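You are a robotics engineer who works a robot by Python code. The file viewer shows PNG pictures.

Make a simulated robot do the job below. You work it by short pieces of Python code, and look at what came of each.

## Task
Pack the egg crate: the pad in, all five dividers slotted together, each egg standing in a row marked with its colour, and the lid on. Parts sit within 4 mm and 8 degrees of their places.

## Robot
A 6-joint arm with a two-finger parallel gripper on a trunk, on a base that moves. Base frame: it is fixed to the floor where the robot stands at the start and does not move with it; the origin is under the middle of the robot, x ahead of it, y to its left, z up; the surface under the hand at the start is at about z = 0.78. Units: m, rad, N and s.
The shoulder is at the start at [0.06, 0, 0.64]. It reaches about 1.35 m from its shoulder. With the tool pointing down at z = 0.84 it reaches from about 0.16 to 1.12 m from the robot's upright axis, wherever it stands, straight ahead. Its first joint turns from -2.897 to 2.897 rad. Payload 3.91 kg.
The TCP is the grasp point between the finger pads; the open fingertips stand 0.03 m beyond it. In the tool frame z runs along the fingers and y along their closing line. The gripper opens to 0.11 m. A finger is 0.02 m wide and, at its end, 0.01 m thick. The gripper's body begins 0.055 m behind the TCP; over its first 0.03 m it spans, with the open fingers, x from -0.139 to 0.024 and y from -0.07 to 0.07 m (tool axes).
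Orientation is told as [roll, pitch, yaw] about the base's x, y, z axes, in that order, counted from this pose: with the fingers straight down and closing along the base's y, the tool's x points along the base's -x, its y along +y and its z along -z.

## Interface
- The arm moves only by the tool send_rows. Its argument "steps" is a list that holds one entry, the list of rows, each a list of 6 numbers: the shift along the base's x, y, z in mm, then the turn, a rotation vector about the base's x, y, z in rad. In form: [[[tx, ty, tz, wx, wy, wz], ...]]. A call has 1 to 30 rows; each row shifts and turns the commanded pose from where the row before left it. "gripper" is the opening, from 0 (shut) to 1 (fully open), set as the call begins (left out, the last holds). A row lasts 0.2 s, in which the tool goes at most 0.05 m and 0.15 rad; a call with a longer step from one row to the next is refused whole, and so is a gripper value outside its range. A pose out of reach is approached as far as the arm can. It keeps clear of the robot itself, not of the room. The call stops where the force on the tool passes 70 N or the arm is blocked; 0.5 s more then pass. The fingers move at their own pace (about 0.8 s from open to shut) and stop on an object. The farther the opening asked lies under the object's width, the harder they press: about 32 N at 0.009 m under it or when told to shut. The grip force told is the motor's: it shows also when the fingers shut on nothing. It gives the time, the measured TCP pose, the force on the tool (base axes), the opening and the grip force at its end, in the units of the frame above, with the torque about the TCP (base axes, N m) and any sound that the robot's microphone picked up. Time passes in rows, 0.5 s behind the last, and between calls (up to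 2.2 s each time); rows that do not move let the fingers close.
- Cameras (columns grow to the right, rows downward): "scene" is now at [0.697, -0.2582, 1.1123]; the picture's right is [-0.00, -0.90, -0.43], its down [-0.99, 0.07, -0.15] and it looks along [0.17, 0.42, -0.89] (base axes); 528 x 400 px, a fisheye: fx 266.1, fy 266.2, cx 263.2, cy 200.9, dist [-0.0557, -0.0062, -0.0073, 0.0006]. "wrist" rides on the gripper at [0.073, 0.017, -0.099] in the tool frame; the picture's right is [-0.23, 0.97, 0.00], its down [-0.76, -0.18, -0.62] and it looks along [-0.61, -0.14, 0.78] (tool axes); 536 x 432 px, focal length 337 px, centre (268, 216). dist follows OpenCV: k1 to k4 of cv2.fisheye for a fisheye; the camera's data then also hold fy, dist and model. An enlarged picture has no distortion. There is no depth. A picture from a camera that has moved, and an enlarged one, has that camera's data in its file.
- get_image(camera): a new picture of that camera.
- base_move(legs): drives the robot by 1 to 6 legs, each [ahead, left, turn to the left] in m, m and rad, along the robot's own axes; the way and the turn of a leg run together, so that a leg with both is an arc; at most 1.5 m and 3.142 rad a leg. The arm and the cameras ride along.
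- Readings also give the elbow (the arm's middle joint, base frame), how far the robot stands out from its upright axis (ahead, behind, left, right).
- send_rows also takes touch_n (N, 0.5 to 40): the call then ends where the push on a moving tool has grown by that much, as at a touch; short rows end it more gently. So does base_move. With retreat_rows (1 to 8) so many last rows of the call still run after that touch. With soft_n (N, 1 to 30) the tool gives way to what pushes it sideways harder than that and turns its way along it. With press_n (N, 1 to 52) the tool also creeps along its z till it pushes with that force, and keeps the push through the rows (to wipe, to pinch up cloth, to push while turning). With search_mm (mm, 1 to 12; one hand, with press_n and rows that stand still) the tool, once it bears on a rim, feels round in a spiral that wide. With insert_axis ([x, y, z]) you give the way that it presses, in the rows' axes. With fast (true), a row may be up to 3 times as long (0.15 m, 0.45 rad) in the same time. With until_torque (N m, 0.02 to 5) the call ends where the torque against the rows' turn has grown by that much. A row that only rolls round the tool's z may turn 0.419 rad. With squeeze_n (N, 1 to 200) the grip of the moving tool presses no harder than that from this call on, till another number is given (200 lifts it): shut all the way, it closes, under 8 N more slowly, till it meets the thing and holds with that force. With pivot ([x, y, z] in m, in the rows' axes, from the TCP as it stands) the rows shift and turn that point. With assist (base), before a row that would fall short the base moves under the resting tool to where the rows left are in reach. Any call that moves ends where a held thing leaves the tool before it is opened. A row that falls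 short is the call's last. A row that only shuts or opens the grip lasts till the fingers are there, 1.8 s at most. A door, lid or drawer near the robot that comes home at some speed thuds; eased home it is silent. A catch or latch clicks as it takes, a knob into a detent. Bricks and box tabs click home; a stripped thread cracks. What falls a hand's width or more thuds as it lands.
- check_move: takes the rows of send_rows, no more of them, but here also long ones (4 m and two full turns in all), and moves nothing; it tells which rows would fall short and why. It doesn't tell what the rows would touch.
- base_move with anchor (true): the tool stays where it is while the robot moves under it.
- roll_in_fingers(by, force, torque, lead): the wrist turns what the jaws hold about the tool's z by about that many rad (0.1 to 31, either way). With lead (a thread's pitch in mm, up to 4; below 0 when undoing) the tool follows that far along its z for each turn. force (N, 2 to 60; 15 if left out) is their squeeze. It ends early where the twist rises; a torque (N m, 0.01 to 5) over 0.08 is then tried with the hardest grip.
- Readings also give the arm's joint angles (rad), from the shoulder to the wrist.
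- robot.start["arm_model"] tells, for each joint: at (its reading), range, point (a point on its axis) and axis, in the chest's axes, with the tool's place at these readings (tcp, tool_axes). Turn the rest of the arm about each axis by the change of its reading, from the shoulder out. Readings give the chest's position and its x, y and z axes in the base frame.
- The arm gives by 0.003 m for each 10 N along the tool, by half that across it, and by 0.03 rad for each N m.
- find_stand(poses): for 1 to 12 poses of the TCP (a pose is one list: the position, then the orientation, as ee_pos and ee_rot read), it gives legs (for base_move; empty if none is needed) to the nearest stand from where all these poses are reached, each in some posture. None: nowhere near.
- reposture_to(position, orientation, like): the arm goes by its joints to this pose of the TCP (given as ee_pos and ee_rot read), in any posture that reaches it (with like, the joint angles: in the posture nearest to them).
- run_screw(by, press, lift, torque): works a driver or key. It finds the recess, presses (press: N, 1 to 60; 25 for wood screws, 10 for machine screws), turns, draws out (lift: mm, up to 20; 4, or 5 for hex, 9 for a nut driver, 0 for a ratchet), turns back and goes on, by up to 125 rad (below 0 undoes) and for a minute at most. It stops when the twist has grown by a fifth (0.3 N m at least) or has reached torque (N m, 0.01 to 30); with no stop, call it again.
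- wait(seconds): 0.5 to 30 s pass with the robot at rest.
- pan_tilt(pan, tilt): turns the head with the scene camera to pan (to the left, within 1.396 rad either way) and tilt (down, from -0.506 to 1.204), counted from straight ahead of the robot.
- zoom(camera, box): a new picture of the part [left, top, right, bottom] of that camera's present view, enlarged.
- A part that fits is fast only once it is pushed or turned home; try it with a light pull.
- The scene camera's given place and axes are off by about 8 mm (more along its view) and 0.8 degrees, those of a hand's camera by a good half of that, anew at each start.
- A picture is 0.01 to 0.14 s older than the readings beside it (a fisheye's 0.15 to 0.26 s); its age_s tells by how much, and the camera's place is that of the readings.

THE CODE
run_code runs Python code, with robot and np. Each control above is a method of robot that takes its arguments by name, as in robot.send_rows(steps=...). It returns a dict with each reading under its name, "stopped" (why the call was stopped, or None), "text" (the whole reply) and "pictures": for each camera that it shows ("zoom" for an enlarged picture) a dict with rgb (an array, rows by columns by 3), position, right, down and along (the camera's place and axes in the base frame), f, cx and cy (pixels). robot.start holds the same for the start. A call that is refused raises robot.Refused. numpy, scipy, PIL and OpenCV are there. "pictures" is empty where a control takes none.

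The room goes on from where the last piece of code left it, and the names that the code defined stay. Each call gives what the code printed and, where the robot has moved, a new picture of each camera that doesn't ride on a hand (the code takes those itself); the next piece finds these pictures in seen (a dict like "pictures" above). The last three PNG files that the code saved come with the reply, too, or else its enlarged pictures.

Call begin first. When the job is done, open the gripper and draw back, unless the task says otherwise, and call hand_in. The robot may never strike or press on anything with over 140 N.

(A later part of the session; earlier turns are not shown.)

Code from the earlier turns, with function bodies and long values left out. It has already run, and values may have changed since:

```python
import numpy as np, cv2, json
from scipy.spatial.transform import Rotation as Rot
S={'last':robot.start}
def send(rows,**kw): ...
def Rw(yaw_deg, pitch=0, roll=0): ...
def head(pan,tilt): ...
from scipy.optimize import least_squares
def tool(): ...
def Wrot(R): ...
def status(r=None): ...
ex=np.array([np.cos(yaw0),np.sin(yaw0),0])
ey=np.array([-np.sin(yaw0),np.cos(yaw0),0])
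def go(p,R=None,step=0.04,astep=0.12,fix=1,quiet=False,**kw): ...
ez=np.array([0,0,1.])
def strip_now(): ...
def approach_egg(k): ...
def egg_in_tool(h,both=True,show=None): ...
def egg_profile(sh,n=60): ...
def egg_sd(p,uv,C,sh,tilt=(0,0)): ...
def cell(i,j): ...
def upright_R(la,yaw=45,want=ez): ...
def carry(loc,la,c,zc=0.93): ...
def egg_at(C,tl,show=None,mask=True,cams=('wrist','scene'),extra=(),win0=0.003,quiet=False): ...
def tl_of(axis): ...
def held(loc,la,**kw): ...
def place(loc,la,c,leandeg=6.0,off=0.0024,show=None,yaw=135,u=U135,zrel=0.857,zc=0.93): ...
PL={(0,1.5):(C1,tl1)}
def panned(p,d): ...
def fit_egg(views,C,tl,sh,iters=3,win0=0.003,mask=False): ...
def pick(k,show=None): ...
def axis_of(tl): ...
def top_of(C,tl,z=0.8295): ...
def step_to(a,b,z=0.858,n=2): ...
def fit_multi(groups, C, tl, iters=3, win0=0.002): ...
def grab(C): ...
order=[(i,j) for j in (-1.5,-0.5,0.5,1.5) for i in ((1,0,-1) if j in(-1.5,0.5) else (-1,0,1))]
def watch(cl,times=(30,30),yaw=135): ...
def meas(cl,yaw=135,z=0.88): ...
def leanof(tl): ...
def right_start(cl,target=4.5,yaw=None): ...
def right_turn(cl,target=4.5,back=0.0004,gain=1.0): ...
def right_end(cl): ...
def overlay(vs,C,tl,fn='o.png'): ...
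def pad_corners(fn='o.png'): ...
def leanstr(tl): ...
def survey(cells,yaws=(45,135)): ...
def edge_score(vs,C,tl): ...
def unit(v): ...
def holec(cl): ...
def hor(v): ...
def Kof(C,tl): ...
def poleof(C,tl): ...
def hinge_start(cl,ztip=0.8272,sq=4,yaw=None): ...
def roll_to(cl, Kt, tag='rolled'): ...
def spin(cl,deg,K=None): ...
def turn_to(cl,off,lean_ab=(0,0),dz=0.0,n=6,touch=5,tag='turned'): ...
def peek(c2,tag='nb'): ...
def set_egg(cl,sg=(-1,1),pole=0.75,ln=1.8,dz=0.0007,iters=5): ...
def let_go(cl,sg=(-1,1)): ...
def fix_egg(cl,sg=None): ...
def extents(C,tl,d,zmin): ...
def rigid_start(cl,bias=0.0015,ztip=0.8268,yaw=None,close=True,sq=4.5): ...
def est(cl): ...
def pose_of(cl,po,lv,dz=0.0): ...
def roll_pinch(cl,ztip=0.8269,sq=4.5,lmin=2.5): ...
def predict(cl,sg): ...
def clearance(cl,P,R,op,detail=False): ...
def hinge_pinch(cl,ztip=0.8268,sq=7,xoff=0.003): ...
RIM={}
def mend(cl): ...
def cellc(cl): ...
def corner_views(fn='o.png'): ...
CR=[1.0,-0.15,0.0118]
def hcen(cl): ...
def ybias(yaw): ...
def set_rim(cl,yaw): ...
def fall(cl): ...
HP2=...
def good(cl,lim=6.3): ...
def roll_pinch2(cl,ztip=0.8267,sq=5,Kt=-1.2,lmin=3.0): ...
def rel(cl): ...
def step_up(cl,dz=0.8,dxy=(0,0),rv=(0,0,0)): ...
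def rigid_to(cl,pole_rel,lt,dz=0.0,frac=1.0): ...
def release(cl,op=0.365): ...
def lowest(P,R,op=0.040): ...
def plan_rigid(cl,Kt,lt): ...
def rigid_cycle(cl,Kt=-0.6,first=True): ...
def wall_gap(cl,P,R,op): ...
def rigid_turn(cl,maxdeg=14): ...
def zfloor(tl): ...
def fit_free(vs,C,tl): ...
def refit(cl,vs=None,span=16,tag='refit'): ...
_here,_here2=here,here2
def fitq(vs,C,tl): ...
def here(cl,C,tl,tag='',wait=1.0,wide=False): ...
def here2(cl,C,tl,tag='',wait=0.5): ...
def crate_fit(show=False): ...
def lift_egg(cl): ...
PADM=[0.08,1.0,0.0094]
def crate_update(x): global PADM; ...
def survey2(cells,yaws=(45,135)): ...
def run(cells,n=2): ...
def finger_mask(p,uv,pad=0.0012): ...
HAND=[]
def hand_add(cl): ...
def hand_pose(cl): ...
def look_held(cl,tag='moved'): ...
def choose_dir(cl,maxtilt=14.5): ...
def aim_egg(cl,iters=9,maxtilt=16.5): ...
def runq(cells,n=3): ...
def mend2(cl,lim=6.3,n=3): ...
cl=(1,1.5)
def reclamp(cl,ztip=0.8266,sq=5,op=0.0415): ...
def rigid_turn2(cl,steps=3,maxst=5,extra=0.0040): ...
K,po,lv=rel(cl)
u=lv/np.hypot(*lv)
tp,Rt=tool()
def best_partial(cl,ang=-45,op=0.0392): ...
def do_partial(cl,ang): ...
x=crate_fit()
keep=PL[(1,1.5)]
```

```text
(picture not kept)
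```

```python
def fit_pad():
    global PADM,PADOFF
    cs=sorted(PL); Ks=np.array([est(c_)[1]+21.2*np.radians(est(c_)[2]) for c_ in cs]); A=np.array(cs)*56
    def rs(q): return np.r_[np.hypot(Ks[:,0]-q[0]-q[2]*A[:,1],Ks[:,1]-q[1]+q[2]*A[:,0])-q[3],(q[3]-2.3)*2]
    f=least_squares(rs,list(PADM)+[2.3],x_scale=[1,1,0.01,1]); PADM=list(f.x[:3]); PADOFF=f.x[:3]-np.array(CR); print('pad',np.round(f.x,4),'rel crate',np.round(PADOFF,4),'res',np.round(f.fun,2))
fit_pad()
def crate_update(x):
    global PADM
    old={c_:cellc(c_) for c_ in PL}; CR[:]=list(x); PADM=list(np.array(x)+PADOFF)
    for c_ in PL:
        dd=cellc(c_)-old[c_]; PL[c_]=(PL[c_][0]+(ex*dd[0]+ey*dd[1])/1000,PL[c_][1])
HP3=HP2.replace('ztip=0.8266,sq=7','ztip=0.8263,sq=6').replace("-0.0003<e[2]<0.0004","-0.0002<e[2]<0.0003").replace('range(16)','range(30)').replace("send([list(e*650)+[0,0,0],[0]*6],touch_n=2)","send([list(e*(450 if i>3 else 650))+[0,0,0],[0]*6,[0]*6],touch_n=2)")
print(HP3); exec(HP3)
ok=run([(1,1.5)],n=1)
```

```text
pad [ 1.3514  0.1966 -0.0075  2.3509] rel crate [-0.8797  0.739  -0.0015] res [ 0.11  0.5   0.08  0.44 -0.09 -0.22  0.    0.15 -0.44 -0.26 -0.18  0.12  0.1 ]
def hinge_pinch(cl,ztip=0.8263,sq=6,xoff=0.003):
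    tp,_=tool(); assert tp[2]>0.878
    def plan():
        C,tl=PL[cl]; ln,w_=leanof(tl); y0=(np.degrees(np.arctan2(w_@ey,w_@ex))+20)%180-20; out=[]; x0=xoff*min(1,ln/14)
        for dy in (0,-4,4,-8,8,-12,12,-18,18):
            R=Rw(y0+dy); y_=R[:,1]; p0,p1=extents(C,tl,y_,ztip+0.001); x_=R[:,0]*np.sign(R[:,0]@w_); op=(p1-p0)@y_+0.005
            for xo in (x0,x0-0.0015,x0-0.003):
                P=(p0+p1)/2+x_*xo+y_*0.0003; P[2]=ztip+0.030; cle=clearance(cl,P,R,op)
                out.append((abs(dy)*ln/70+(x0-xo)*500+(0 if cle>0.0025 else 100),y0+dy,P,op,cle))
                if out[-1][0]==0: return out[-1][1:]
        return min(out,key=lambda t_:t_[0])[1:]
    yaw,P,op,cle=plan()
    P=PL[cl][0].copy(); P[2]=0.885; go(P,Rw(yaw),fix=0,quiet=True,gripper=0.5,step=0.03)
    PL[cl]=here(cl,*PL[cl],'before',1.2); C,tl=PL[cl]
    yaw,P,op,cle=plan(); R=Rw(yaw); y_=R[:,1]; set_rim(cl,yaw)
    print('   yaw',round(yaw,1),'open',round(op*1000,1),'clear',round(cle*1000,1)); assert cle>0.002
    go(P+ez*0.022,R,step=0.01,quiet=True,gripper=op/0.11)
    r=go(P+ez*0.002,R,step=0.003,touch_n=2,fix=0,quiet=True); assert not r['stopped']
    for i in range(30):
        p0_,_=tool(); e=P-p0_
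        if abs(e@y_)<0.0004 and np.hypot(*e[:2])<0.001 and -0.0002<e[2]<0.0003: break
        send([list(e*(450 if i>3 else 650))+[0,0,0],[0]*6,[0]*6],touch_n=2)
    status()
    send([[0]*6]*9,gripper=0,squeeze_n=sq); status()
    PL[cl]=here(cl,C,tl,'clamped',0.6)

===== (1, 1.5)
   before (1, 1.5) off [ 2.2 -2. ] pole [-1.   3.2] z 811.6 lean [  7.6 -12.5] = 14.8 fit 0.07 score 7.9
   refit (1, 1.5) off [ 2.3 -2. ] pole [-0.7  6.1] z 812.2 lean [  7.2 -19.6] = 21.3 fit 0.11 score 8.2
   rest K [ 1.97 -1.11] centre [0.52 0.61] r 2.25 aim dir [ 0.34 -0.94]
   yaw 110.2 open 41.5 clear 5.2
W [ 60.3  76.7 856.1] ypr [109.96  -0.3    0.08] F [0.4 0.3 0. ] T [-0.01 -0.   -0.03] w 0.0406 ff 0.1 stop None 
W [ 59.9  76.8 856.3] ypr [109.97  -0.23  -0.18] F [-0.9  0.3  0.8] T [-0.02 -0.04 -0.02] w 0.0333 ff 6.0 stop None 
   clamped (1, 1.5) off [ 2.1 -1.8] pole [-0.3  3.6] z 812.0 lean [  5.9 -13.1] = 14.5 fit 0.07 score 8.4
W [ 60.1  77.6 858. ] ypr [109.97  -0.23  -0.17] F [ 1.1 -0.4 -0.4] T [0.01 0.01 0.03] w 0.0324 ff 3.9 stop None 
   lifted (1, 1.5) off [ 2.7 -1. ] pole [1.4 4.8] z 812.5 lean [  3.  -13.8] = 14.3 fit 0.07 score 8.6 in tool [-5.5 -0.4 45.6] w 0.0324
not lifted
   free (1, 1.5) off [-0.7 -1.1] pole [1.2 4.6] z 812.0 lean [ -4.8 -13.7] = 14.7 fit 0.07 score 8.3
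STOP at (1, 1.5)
at 2834 s; pictures: scene, o.png
```

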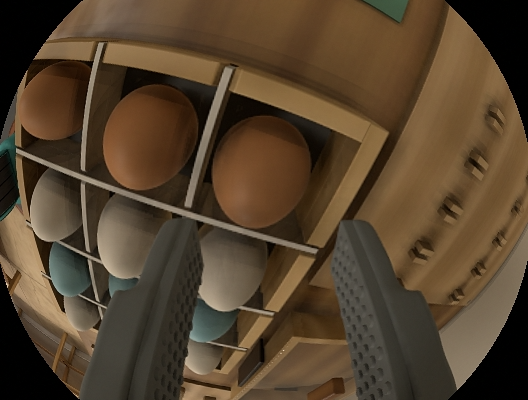

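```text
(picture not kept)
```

```python
def here(cl,C,tl,tag='',wait=1.0,wide=False):
    C,tl=_here(cl,C,tl,tag,wait,wide); e,sc=fitq(S['vs'],C,tl)
    if e>0.125:
        PL[cl]=(C,tl); C2,tl2=refit(cl)
        if S['fit']<e-0.02: C,tl=C2,tl2
    return C,tl
def lift_egg(cl):
    C,tl=PL[cl]; t0,_=tool(); ln,w_=leanof(tl); w0=S['r']['grip_width']; loc0=None
    for stage in range(3):
        C,tl=PL[cl]; t0,_=tool()
        for k in range(4):
            r=send([list(ez*(0.7 if k==0 and stage==0 else 0.4)-w_*0.06)+[0,0,0]]*2+[[0]*6]*3); t1,R1=tool()
            if r['grip_width']<w0-0.0024 or (r['grip_width']<w0-0.0008 and r['contact_force'][2]>2): status(); print('   pinch rides up'); return False
            if t1[2]-t0[2]>(0.0015 if stage==0 else 0.0007): break
        status()
        PL[cl]=here2(cl,C+t1-t0-ez*0.0003,tl,'lifted',0.5)
        if PL[cl][0][2]>0.8130: return True
    return False
ok=run([(1,1.5)],n=2)
```

```text
===== (1, 1.5)
   before (1, 1.5) off [-0.3 -0.9] pole [1.8 5. ] z 812.0 lean [ -5.1 -14.3] = 15.4 fit 0.04 score 10.0
   rest K [-0.08 -0.32] centre [0.93 0.82] r 1.52 aim dir [-0.09 -1.  ]
   yaw 52.3 open 41.6 clear 3.6
W [ 54.4  80.6 856. ] ypr [52.61 -0.13 -0.  ] F [-0.4  0.2 -0.1] T [-0.02  0.01  0.  ] w 0.0424 ff 0.1 stop None 
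W [ 54.4  81.3 857. ] ypr [52.57  0.09  0.05] F [-0.5 -0.1  1.5] T [ 0.01 -0.01  0.01] w 0.0342 ff 5.2 stop None 
   clamped (1, 1.5) off [-0.4 -0.2] pole [2.6 5.1] z 812.1 lean [ -7.3 -12.8] = 14.8 fit 0.07 score 8.3
W [ 54.5  80.4 859.4] ypr [52.57  0.15  0.16] F [-0.8 -0.6  1.7] T [0.04 0.06 0.  ] w 0.0319 ff 5.6 stop None 
   lifted (1, 1.5) off [ 0.2 -1.2] pole [4.6 3.4] z 811.9 lean [-10.6 -11.2] = 15.6 fit 0.09 score 8.5 in tool [-3.1  0.1 47.4] w 0.0319
W [ 54.7  79.5 860.9] ypr [52.57  0.23  0.01] F [ 0.3 -0.1  3.7] T [-0.03 -0.    0.01] w 0.0287 ff 5.4 stop None 
   pinch rides up
not lifted
   free (1, 1.5) off [ 0.3 -1.8] pole [5.7 4.3] z 811.5 lean [-13.  -14.7] = 20.1 fit 0.05 score 10.0
STOP at (1, 1.5)
at 2856 s; pictures: scene, o.png
```

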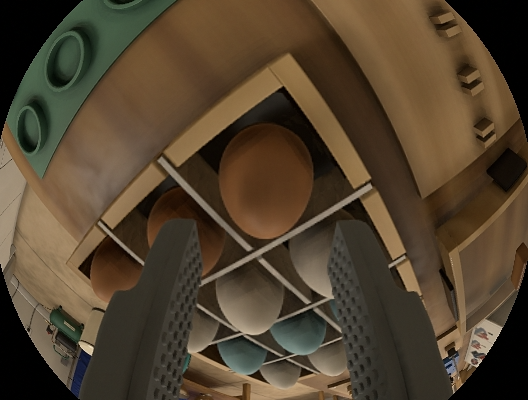

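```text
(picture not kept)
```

```python
def rigid_clamp(cl,ztip=0.8264,sq=5,bias=0.0007,yaw=None):
    tp,_=tool(); assert tp[2]>0.878
    def yw():
        ln,w_=leanof(PL[cl][1]); return (np.degrees(np.arctan2(w_@ey,w_@ex))-90+20)%180-20 if yaw is None else yaw
    P=PL[cl][0].copy(); P[2]=0.885; go(P,Rw(yw()),fix=0,quiet=True,gripper=0.5,step=0.03)
    PL[cl]=here(cl,*PL[cl],'before',1.2); C,tl=PL[cl]; ln,w_=leanof(tl); R=Rw(yw()); y_=R[:,1]; set_rim(cl,yw())
    p0,p1=extents(C,tl,y_,ztip+0.001); op=(p1-p0)@y_+2*bias+0.004; P=(p0+p1)/2+y_*0.0003-y_*np.sign(y_@w_)*bias; P[2]=ztip+0.030
    cle=clearance(cl,P,R,op); print('   yaw',round(yw(),1),'open',round(op*1000,1),'clear',round(cle*1000,1)); assert cle>0.002
    go(P+ez*0.022,R,step=0.01,quiet=True,gripper=op/0.11)
    r=go(P+ez*0.002,R,step=0.003,touch_n=2,fix=0,quiet=True); assert not r['stopped']
    for i in range(30):
        p0_,_=tool(); e=P-p0_
        if abs(e@y_)<0.0004 and np.hypot(*e[:2])<0.0008 and -0.0003<e[2]<0.0003: break
        send([list(e*(450 if i>3 else 650))+[0,0,0],[0]*6,[0]*6],touch_n=2)
    status(); send([[0]*6]*9,gripper=0,squeeze_n=sq); status()
    PL[cl]=here2(cl,C,tl,'clamped',0.6); print(rel(cl))
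cl=(1,1.5); rigid_clamp(cl,yaw=136)
K,po,lv=rel(cl); u=lv/np.hypot(*lv)
if S['r']['contact_force'][2]<2.5:
    step_up(cl,1.6,-u*0.8)
overlay(S['vs'],*PL[cl])
```

```text
before (1, 1.5) off [-0.2 -2.1] pole [5.1 3.7] z 811.6 lean [-12.7 -13.9] = 19.2 fit 0.08 score 8.8
   rest K [ 0.37 -1.46] centre [0.44 0.41] r 1.88 aim dir [-0.67 -0.74]
   yaw 136 open 42.4 clear 7.8
W [ 54.3  79.6 856.5] ypr [135.98   0.03  -0.18] F [-0.6  1.   1.1] T [-0.04 -0.01 -0.01] w 0.0426 ff 0.0 stop None 
W [ 54.6  79.5 858.4] ypr [135.99   0.02  -0.33] F [0.8 0.2 4.7] T [ 0.03 -0.11  0.02] w 0.0333 ff 5.4 stop None 
   clamped (1, 1.5) off [ 0.4 -2. ] pole [4.7 3.5] z 811.6 lean [-10.5 -13.1] = 17.0 fit 0.08 score 7.8 in tool [-0.5 -2.8 46.8] w 0.0333
(array([ 0.4074, -2.0292]), array([4.2768, 2.8313]), array([-10.4577, -13.1362]))
at 2868 s; pictures: scene, o.png
```

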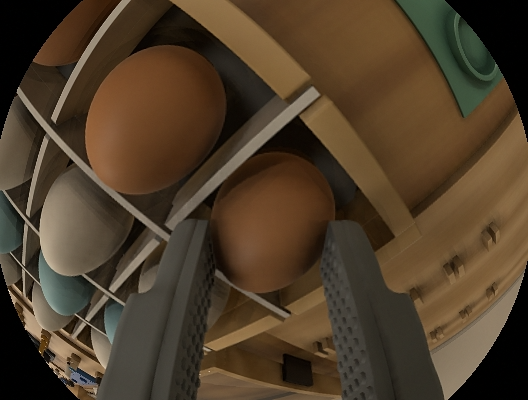

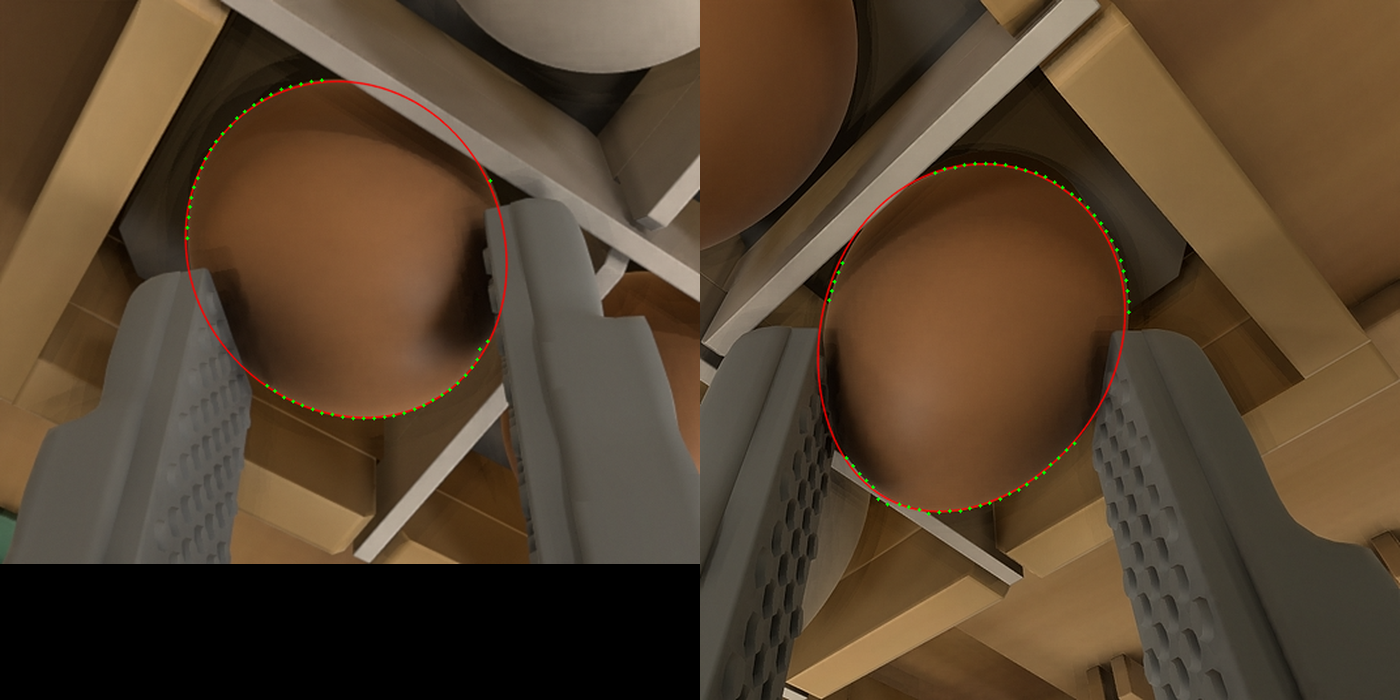

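```python
for k in range(4):
    K,po,lv=rel(cl); u=lv/np.hypot(*lv); e=-0.2*u-K; e=e*min(1,1.1/np.hypot(*e))
    step_up(cl,0.8,e)
    if tool()[0][2]>0.8600 or S['r']['grip_width']<0.0305: break
overlay(S['vs'],*PL[cl])
```

```text
W [ 54.1  79.9 858.5] ypr [135.97   0.07  -0.3 ] F [ 0.4 -0.4  3.4] T [ 0.07 -0.06  0.01] w 0.0328 ff 5.4 stop None 
   step (1, 1.5) off [ 0.1 -1.8] pole [4.6 3.4] z 811.7 lean [-11.  -12.5] = 16.9 fit 0.08 score 8.0 in tool [-0.3 -2.8 46.8] w 0.0328
      K [ 0.1 -1.9] pole [4.15 2.74]
W [ 54.2  81.2 859.2] ypr [135.98   0.06  -0.17] F [-0.3 -1.5  1.5] T [-0.03  0.02  0.01] w 0.0323 ff 3.3 stop None 
   step (1, 1.5) off [ 0.3 -1.1] pole [4.5 3.4] z 811.8 lean [-10.3 -10.9] = 15.2 fit 0.09 score 8.2 in tool [ 0.2 -2.6 47.4] w 0.0323
      K [ 0.26 -1.22] pole [4.08 2.81]
W [ 54.7  82.6 860.8] ypr [135.98   0.12  -0.34] F [0.4 0.2 3.4] T [ 0.02 -0.05  0.02] w 0.0299 ff 5.3 stop None 
   step (1, 1.5) off [ 1.4 -0.5] pole [4.1 3.1] z 811.8 lean [-6.5 -8.6] = 10.9 fit 0.1 score 7.8 in tool [ 1.2 -2.3 48.9] w 0.0299
      K [ 1.26 -0.76] pole [3.66 2.43]
at 2872 s; pictures: scene, o.png
```

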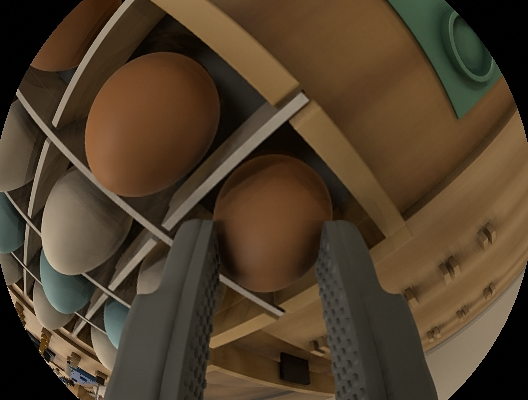

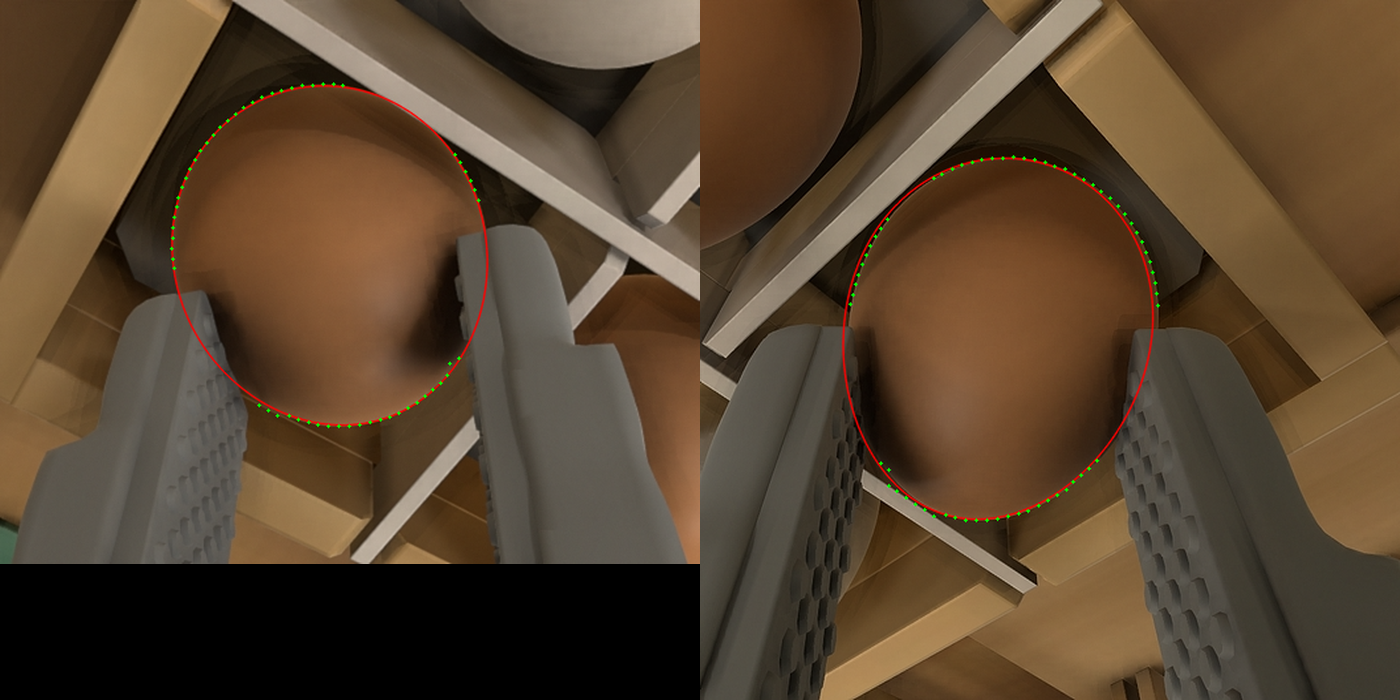

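```python
reclamp(cl,ztip=0.8264,sq=2.5,op=0.041)
if S['r']['contact_force'][2]<2:
    K,po,lv=rel(cl); u=lv/np.hypot(*lv); e=-0.2*u-K; e=e*min(1,0.8/np.hypot(*e))
    step_up(cl,1.8,e)
overlay(S['vs'],*PL[cl])
```

```text
W [ 56.5  81.9 856.3] ypr [135.99   0.1    0.29] F [ 0.1 -0.4  0.4] T [0.01 0.02 0.01] w 0.0409 ff 0.2 stop None 
   caged (1, 1.5) off [-0.9 -0.8] pole [3.2 3.5] z 812.0 lean [ -9.9 -10.4] = 14.5 fit 0.13 score 7.0
W [ 56.5  81.  857. ] ypr [135.98   0.07  -0.12] F [0.5 0.3 4.9] T [ 0.   -0.03 -0.02] w 0.0348 ff 1.5 stop None 
   clamped (1, 1.5) off [ 1.2 -0.4] pole [4.8 4.5] z 811.8 lean [ -8.7 -11.8] = 14.9 fit 0.07 score 8.1 in tool [-1.4 -2.3 45.3] w 0.0348
(array([ 1.1089, -0.4928]), array([4.337 , 3.8815]), array([ -8.7246, -11.8222]))
at 2881 s; pictures: scene, o.png
```

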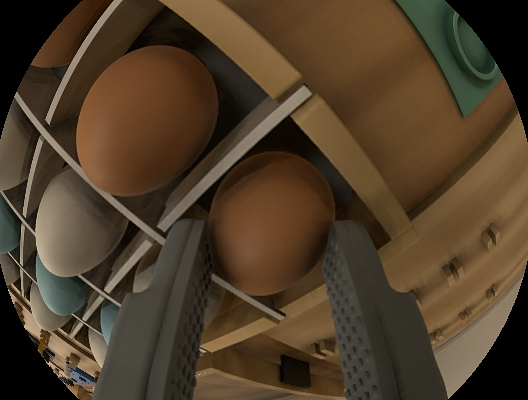

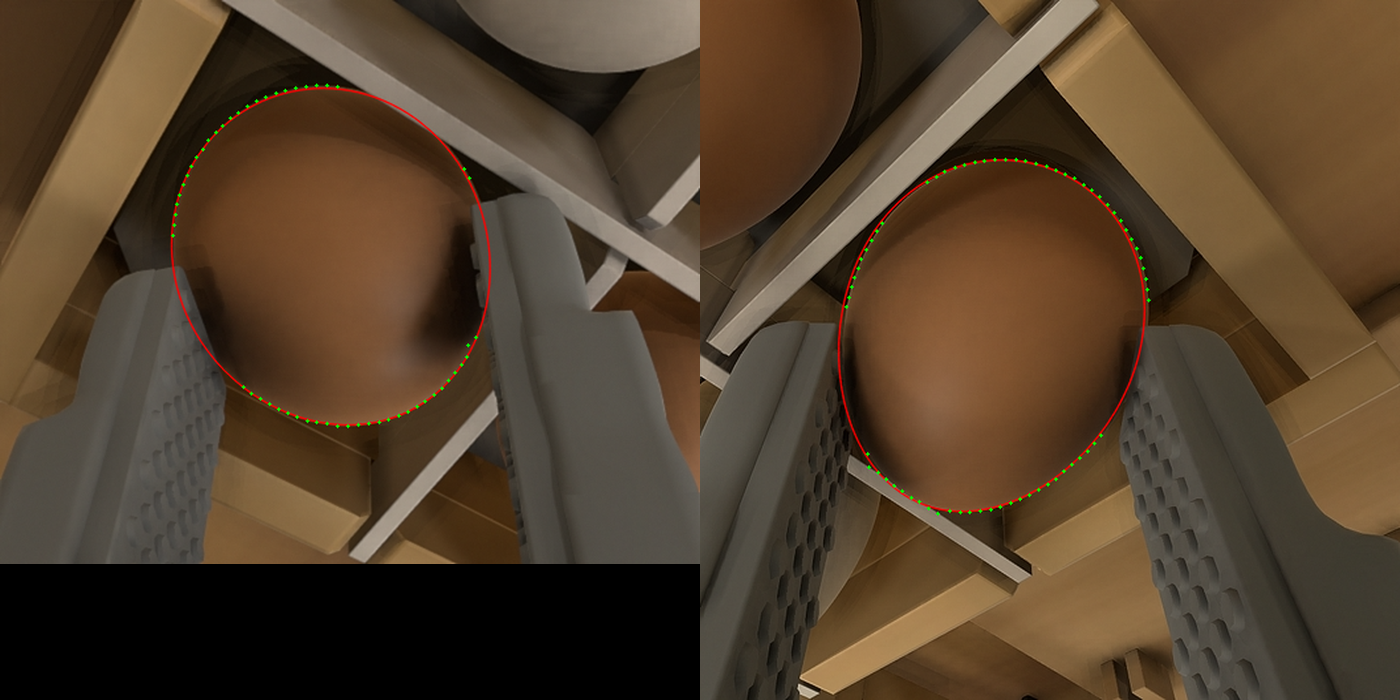

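```python
for k in range(4):
    K,po,lv=rel(cl); u=lv/np.hypot(*lv); e=0.3*u-K; e=e*min(1,0.4/np.hypot(*e))
    step_up(cl,0.9,e)
    if tool()[0][2]>0.8585 or S['r']['grip_width']<0.0325: break
overlay(S['vs'],*PL[cl])
```

```text
W [ 55.8  81.6 857. ] ypr [135.97   0.09  -0.15] F [ 1.3 -0.2  1.3] T [ 0.05 -0.06  0.  ] w 0.0348 ff 1.6 stop None 
   step (1, 1.5) off [ 0.7 -0.1] pole [4.6 4.4] z 811.8 lean [ -9.4 -10.9] = 14.6 fit 0.08 score 8.1 in tool [-1.  -2.2 45.3] w 0.0348
      K [ 0.7  -0.22] pole [4.18 3.82]
W [ 55.4  81.7 859.5] ypr [135.97   0.1   -0.05] F [0.7 0.5 3.3] T [ 0.02 -0.    0.03] w 0.0315 ff 3.2 stop None 
   step (1, 1.5) off [ 0.1 -0.2] pole [2.4 2.9] z 811.9 lean [-5.5 -7.6] = 9.5 fit 0.1 score 8.0 in tool [-1.  -1.9 47.5] w 0.0315
      K [-0.14 -0.5 ] pole [1.91 2.32]
at 2884 s; pictures: scene, o.png
```

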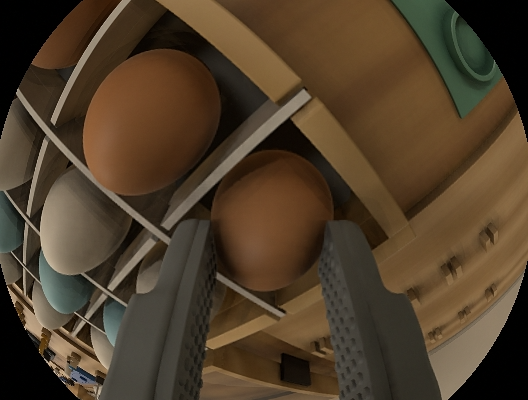

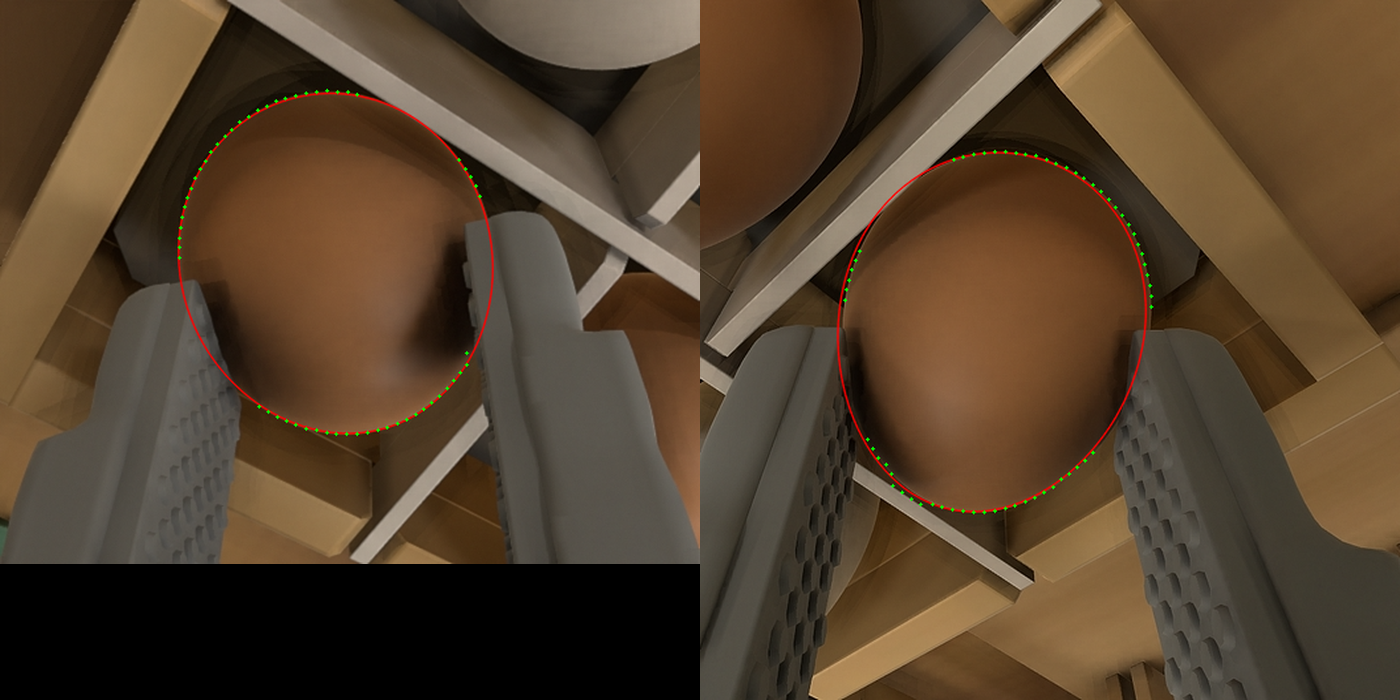

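```python
RIM[cl]=(np.array([-0.35,-0.94]),RIM[cl][1])
rigid_to(cl,(-0.2,-0.6),(-1.0,-2.6),0.0001,0.5)
K,po,lv=rel(cl)
if np.hypot(*po)<2.4 and S['r']['grip_width']>0.0295 and S['r']['contact_force'][2]<4.5: rigid_to(cl,(-0.2,-0.6),(-1.0,-2.6),0.0,1.0)
tp,Rt=tool(); print(wall_gap(cl,tp,Rt,0.037),lowest(tp,Rt)); overlay(S['vs'],*PL[cl])
```

```text
W [ 57.1  82.9 859.9] ypr [135.99  -0.12   3.  ] F [1. 1. 4.] T [ 0.14 -0.06  0.01] w 0.0315 ff 2.3 stop None 
   rigid (1, 1.5) off [ 0.2 -0.4] pole [2.1 2.6] z 811.9 lean [-4.5 -7.2] = 8.5 fit 0.09 score 7.9 in tool [-1.2 -2.5 47.9] w 0.0315
      K [-0.04 -0.67] pole [1.62 2.01]
9 0.828330116303065
at 2886 s; pictures: scene, o.png
```

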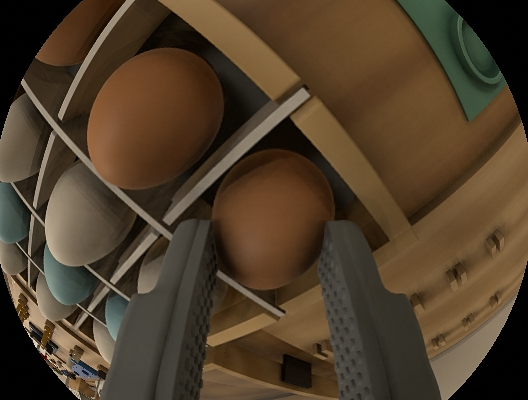

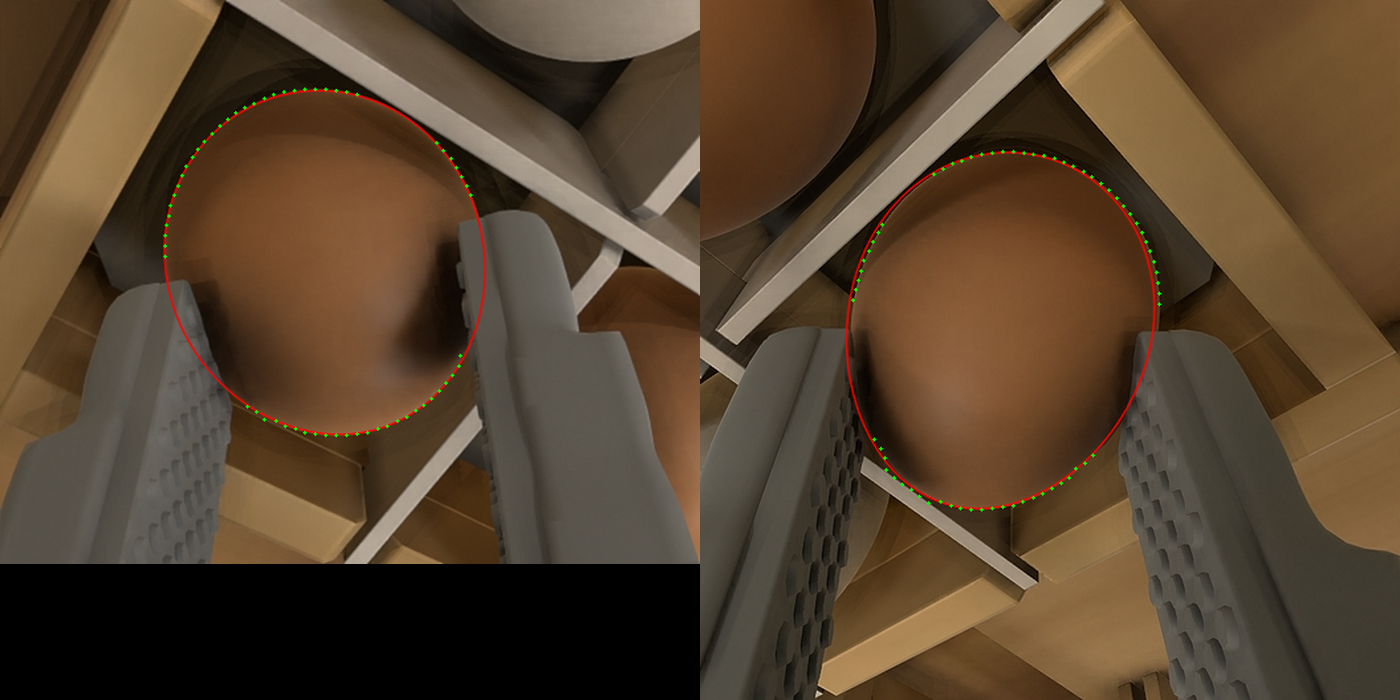

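```python
def cage_upright(cl,ztip=0.8263,sq=4,op=0.0390,Kmax=1.5):
    K,po,lv=rel(cl); tp,Rt=tool(); yaw=Wrot(Rt)[0]; R=Rw(yaw); y_=R[:,1]; v=np.array([y_@ex,y_@ey]); v=v*np.sign(v@lv)
    l_=max(2.5,np.degrees((-Kmax-po@v)/21.2)); lt=lv-v*(lv@v-l_)
    C1,tl1=pose_of(cl,po+RIM[cl][1],lt); p0,p1=extents(C1,tl1,y_,ztip+0.001); vv=ex*v[0]+ey*v[1]
    P=(p0+p1)/2+y_*0.0003-vv*0.0008; P[2]=ztip+0.030
    send([[0]*6]*4,gripper=op/0.11)
    Q=P.copy(); Q[2]=max(tp[2]-0.001,P[2]+0.0015); go(Q,R,step=0.0007,astep=0.01,fix=0,quiet=True)
    for i in range(25):
        p0_,_=tool(); e=P-p0_
        if np.hypot(*e[:2])<0.0005 and -0.0003<e[2]<0.0003: break
        e[2]=max(e[2],-0.0015); send([list(e*500)+[0,0,0],[0]*6,[0]*6],touch_n=2)
    status(); PL[cl]=here2(cl,C1,tl1,'caged',0.5); print(rel(cl)); C,tl=PL[cl]
    send([[0]*6]*9,gripper=0,squeeze_n=sq); status()
    PL[cl]=here2(cl,C,tl,'clamped',0.5); print(rel(cl))
cage_upright(cl); overlay(S['vs'],*PL[cl])
```

```text
W [ 58.4  85.4 856.4] ypr [135.98   0.22   0.52] F [-0.4 -0.4 -0.1] T [-0.04  0.04 -0.01] w 0.0396 ff 0.4 stop None 
   caged (1, 1.5) off [ 2.2 -0.5] pole [2.5 3.9] z 812.0 lean [ -0.7 -10.5] = 10.6 fit 0.07 score 7.8 in tool [ 1.1  1.  44.4] w 0.0396
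(array([ 1.7958, -0.6263]), array([2.0646, 3.2487]), array([ -0.7264, -10.4727]))
W [ 58.1  85.  856.7] ypr [135.98   0.19   0.62] F [-0.3 -0.7  2.2] T [ 0.01  0.02 -0.01] w 0.0337 ff 3.1 stop None 
   clamped (1, 1.5) off [3.3 0.6] pole [2.3 5.6] z 811.8 lean [  2.6 -12. ] = 12.4 fit 0.07 score 8.0 in tool [ 1.1 -1.1 45. ] w 0.0337
(array([2.7817, 0.4966]), array([1.8065, 4.9537]), array([  2.6354, -12.0457]))
at 2894 s; pictures: scene, o.png
```

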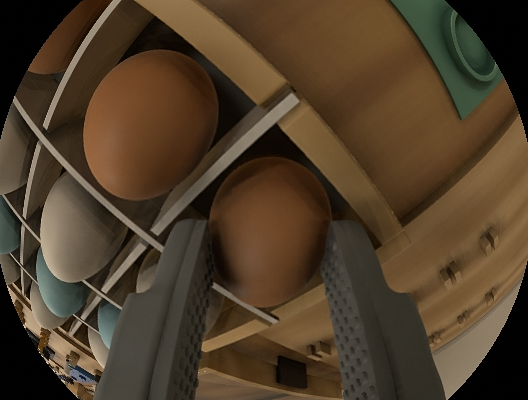

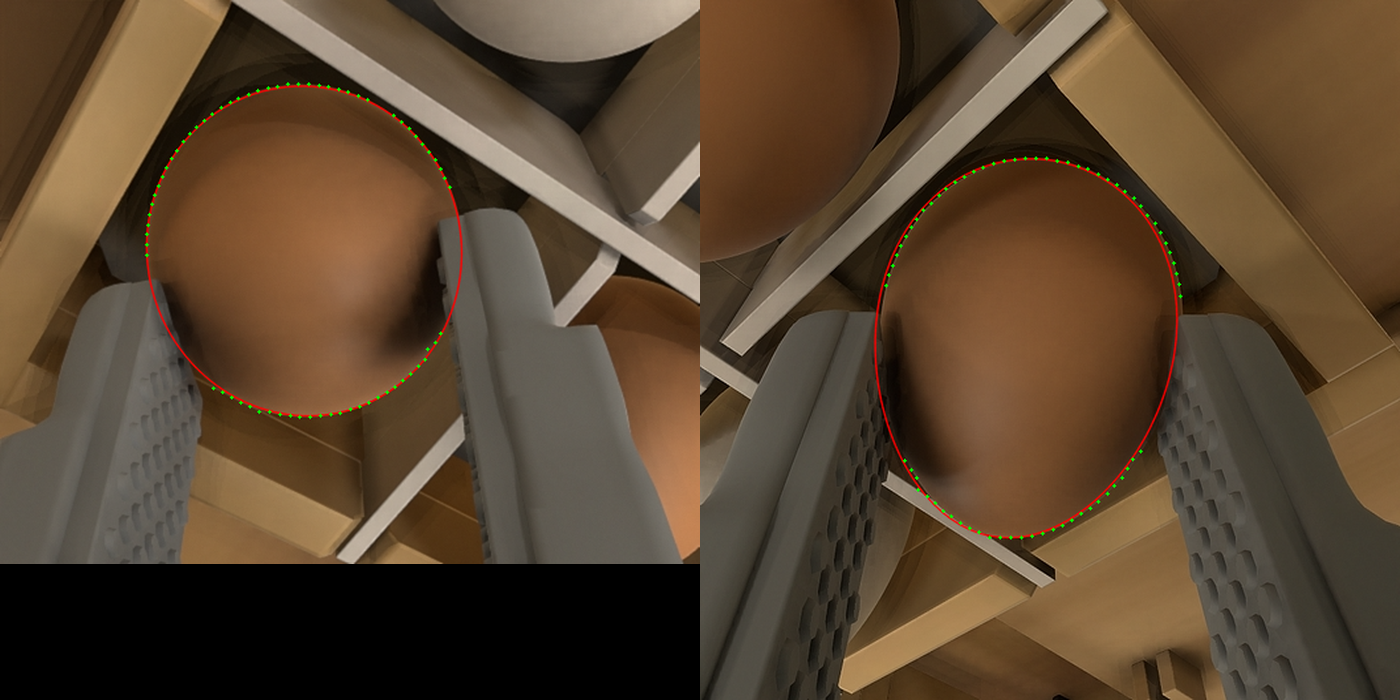

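```python
release(cl,0.375)
HP4=HP3.replace("(0,-4,4,-8,8,-12,12,-18,18)","[q for q in (0,-4,4,-8,8,-12,12,-18,18) if abs(q)*ln<130]").replace("ztip=0.8263,sq=6","ztip=0.8262,sq=5.5"); exec(HP4)
ok=run([(1,1.5)],n=1)
```

```text
free (1, 1.5) off [ 3.5 -0.4] pole [2.  5.9] z 812.0 lean [  3.7 -15.4] = 16.1 fit 0.06 score 8.3
===== (1, 1.5)
   before (1, 1.5) off [ 3.6 -0.2] pole [2.1 6.3] z 812.0 lean [  3.6 -15.7] = 16.3 fit 0.06 score 8.7
   rest K [3.41 0.5 ] centre [0.56 0.66] r 2.85 aim dir [ 0. -1.]
   yaw 103.0 open 41.6 clear 5.2
W [ 60.4  78.3 856. ] ypr [103.33   0.3   -0.08] F [0.8 0.2 0. ] T [0.   0.   0.01] w 0.0418 ff 0.1 stop None 
W [ 60.8  78.9 856.3] ypr [103.33   0.37   0.07] F [-0.2 -0.1  1.5] T [ 0.02  0.02 -0.03] w 0.0342 ff 5.6 stop None 
   clamped (1, 1.5) off [3.7 0.3] pole [2.3 6.8] z 812.0 lean [  3.5 -15.7] = 16.3 fit 0.06 score 7.9
W [ 60.2  79.2 859. ] ypr [103.33   0.4    0.11] F [0.1 0.3 3.4] T [-0.01 -0.06 -0.02] w 0.0311 ff 6.0 stop None 
   pinch rides up
not lifted
   free (1, 1.5) off [3.9 1.1] pole [0.5 7.4] z 811.2 lean [  8.2 -15.2] = 17.5 fit 0.08 score 8.9
STOP at (1, 1.5)
at 2916 s; pictures: scene, o.png
```

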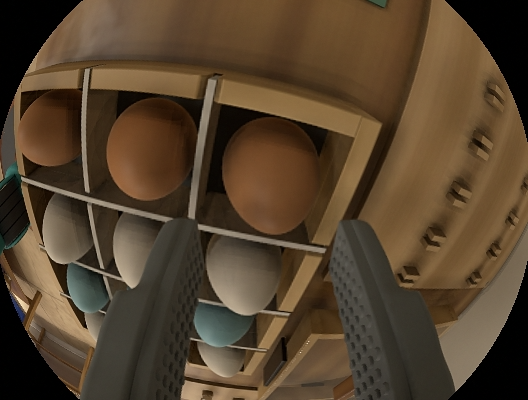

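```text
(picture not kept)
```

```python
x=crate_fit(); keep=PL[(1,1.5)]; crate_update(x); PL[(1,1.5)]=keep; head(0,0.54)
HP5=HP4.replace("xoff=0.003):","xoff=0.003,under=0.0034):").replace("send([[0]*6]*9,gripper=0,squeeze_n=sq); status()",
 "tp,_=tool(); p0,p1=extents(C,tl,y_,tp[2]-0.030); wd=(p1-p0)@y_; print('   true width',round(wd*1000,1)); send([[0]*6]*5,gripper=(wd-under)/0.11,squeeze_n=9); status()")
exec(HP5.replace('def hinge_pinch','def hinge_pinch_pos'))
cl=(1,1.5); hinge_pinch_pos(cl)
```

```text
crate [ 2.0989 -0.5474 -0.0059] size 0.07 n 42 res 0.09
   before (1, 1.5) off [3.8 0.9] pole [0.4 7.3] z 811.1 lean [  8.3 -15.4] = 17.8 fit 0.07 score 8.4
   rest K [3.43 1.59] centre [0.37 0.54] r 3.24 aim dir [ 0.48 -0.88]
   yaw 118.4 open 40.8 clear 8.3
W [ 61.9  80.5 856.3] ypr [118.37  -0.11  -0.05] F [0.6 0.6 0.2] T [ 0.02  0.01 -0.02] w 0.0403 ff 0.0 stop None 
   true width 36.6
W [ 62.7  80.6 855.9] ypr [118.39  -0.05   0.  ] F [-0.7 -0.3 -0.5] T [0.02 0.02 0.01] w 0.0389 ff 0.0 stop stopped in row 5: the held thing left the tool; the commanded pose is now the measured one 
   clamped (1, 1.5) off [3.7 0.5] pole [-1.7  8.3] z 810.7 lean [ 13.2 -18.7] = 23.6 fit 0.09 score 7.7
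at 2940 s; pictures: scene, o.png
```

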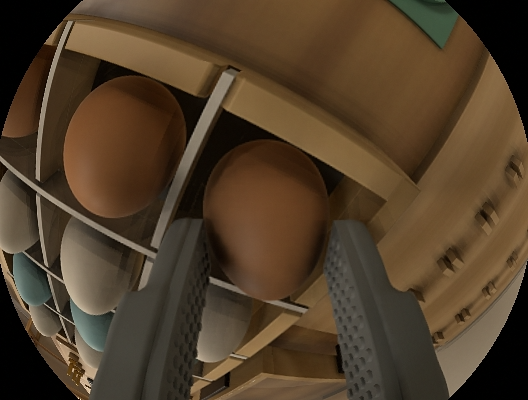

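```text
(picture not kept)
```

```python
cl=(1,1.5); release(cl,0.39)
rigid_clamp(cl,ztip=0.8264,sq=5,bias=0.0008)
K,po,lv=rel(cl); u=lv/np.hypot(*lv)
if S['r']['contact_force'][2]<2.5: step_up(cl,1.8,-u*0.6)
overlay(S['vs'],*PL[cl])
```

```text
free (1, 1.5) off [ 3.8 -0.1] pole [-1.9  7.8] z 810.7 lean [ 13.6 -19.1] = 24.2 fit 0.06 score 8.5
   before (1, 1.5) off [ 4.2 -0. ] pole [-1.3  7.6] z 810.8 lean [ 13.4 -18.5] = 23.5 fit 0.06 score 10.0
   rest K [3.6  0.76] centre [0.95 0.79] r 2.65 aim dir [ 0.58 -0.81]
   yaw 35.8 open 42.6 clear 10.6
W [ 62.2  82.2 856.6] ypr [35.94  0.07  0.  ] F [-0.8 -0.7  0.2] T [ 0.03  0.   -0.01] w 0.0426 ff 0.0 stop None 
W [ 61.6  82.  857. ] ypr [35.43 -0.26  0.12] F [-0.7  0.8  3.4] T [0.03 0.03 0.  ] w 0.035 ff 5.7 stop None 
   clamped (1, 1.5) off [3.6 0.6] pole [-1.4  7.2] z 811.0 lean [ 12.1 -15.9] = 20.4 fit 0.09 score 8.2 in tool [ 0.3  3.3 46.1] w 0.035
(array([1.9608, 0.5272]), array([-2.525 ,  6.3928]), array([ 12.1232, -15.8524]))
W [ 61.3  82.  859.2] ypr [35.44 -0.2   0.12] F [-0.7  0.7  1. ] T [0.05 0.05 0.02] w 0.0328 ff 4.0 stop None 
   step (1, 1.5) off [3.1 0.2] pole [-0.7  6.1] z 811.3 lean [  9.2 -14.2] = 17.2 fit 0.05 score 8.2 in tool [ 0.7  3.  47.9] w 0.0329
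      K [1.58 0.05] pole [-1.84  5.31]
at 2961 s; pictures: scene, o.png
```

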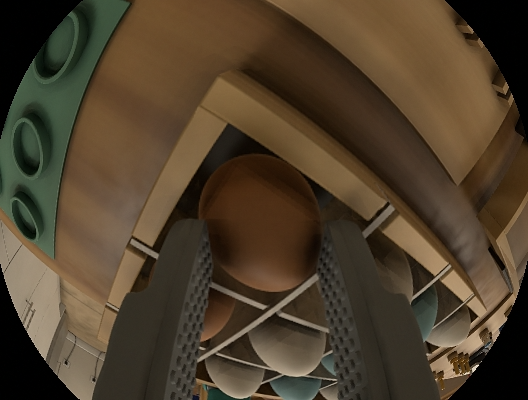

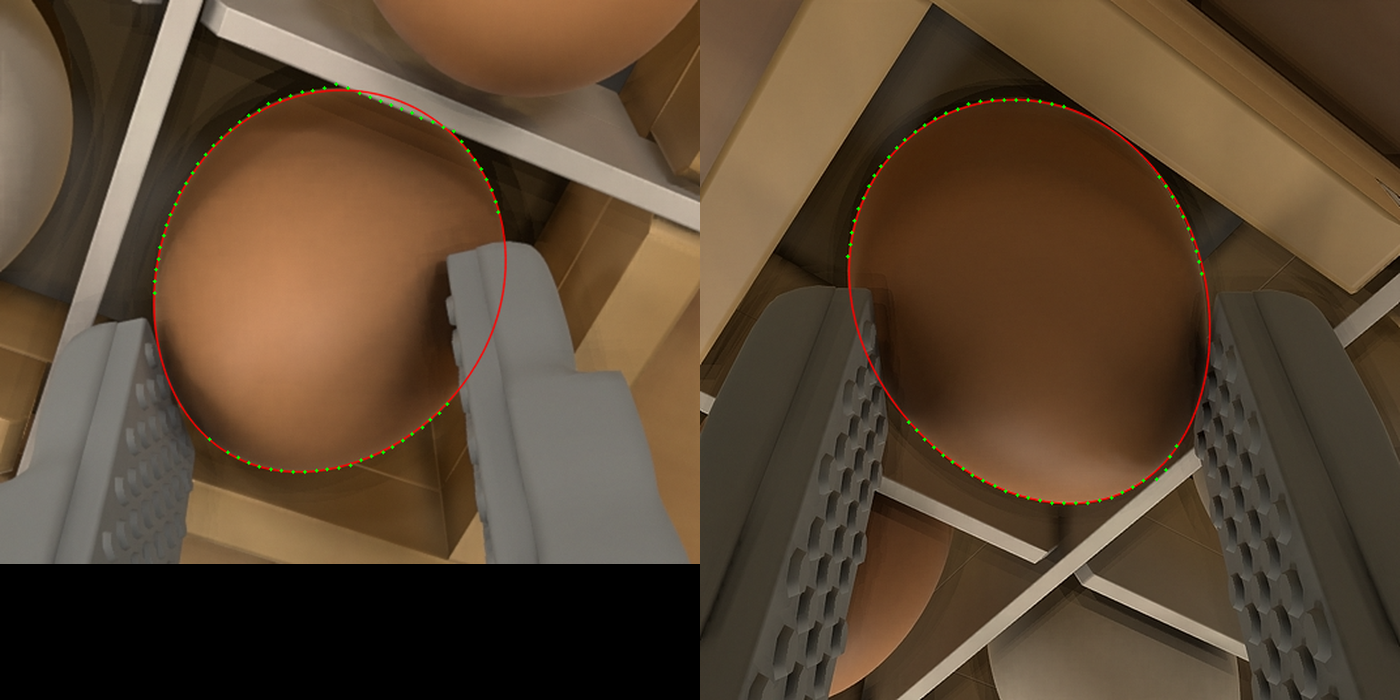

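```python
RIM[cl]=(np.array([0.55,-0.83]),np.array([1.7,1.1]))
ok=rigid_turn2(cl,steps=3,maxst=4.5,extra=0.006); print(ok,rel(cl)); overlay(S['vs'],*PL[cl])
```

```text
W [ 57.8  85.9 860.1] ypr [35.76  0.06 -4.95] F [-0.8  0.   2.2] T [0.01 0.07 0.02] w 0.0323 ff 3.5 stop None 
   rigid (1, 1.5) off [2.2 1.3] pole [-0.5  6.1] z 811.6 lean [  6.4 -11.7] = 13.5 fit 0.04 score 8.0 in tool [ 0.2  3.5 48.3] w 0.0323
      K [0.19 0.69] pole [-2.19  5.03] step 4.5 spin 0 gap 9
W [ 56.   87.5 860.6] ypr [43.87  0.49 -9.28] F [-1.9  0.5  2.5] T [ 0.07  0.08 -0.01] w 0.032 ff 5.0 stop None 
   rigid (1, 1.5) off [2.8 1.1] pole [-0.1  5.7] z 811.5 lean [  6.9 -11.1] = 13.2 fit 0.05 score 8.1 in tool [-0.7  4.5 49. ] w 0.0319
      K [0.76 0.49] pole [-1.81  4.61] step 4.5 spin 8 gap 1.1
   did not follow
False (array([0.759 , 0.4873]), array([-1.8062,  4.6083]), array([  6.9327, -11.1375]))
at 2965 s; pictures: scene, o.png
```

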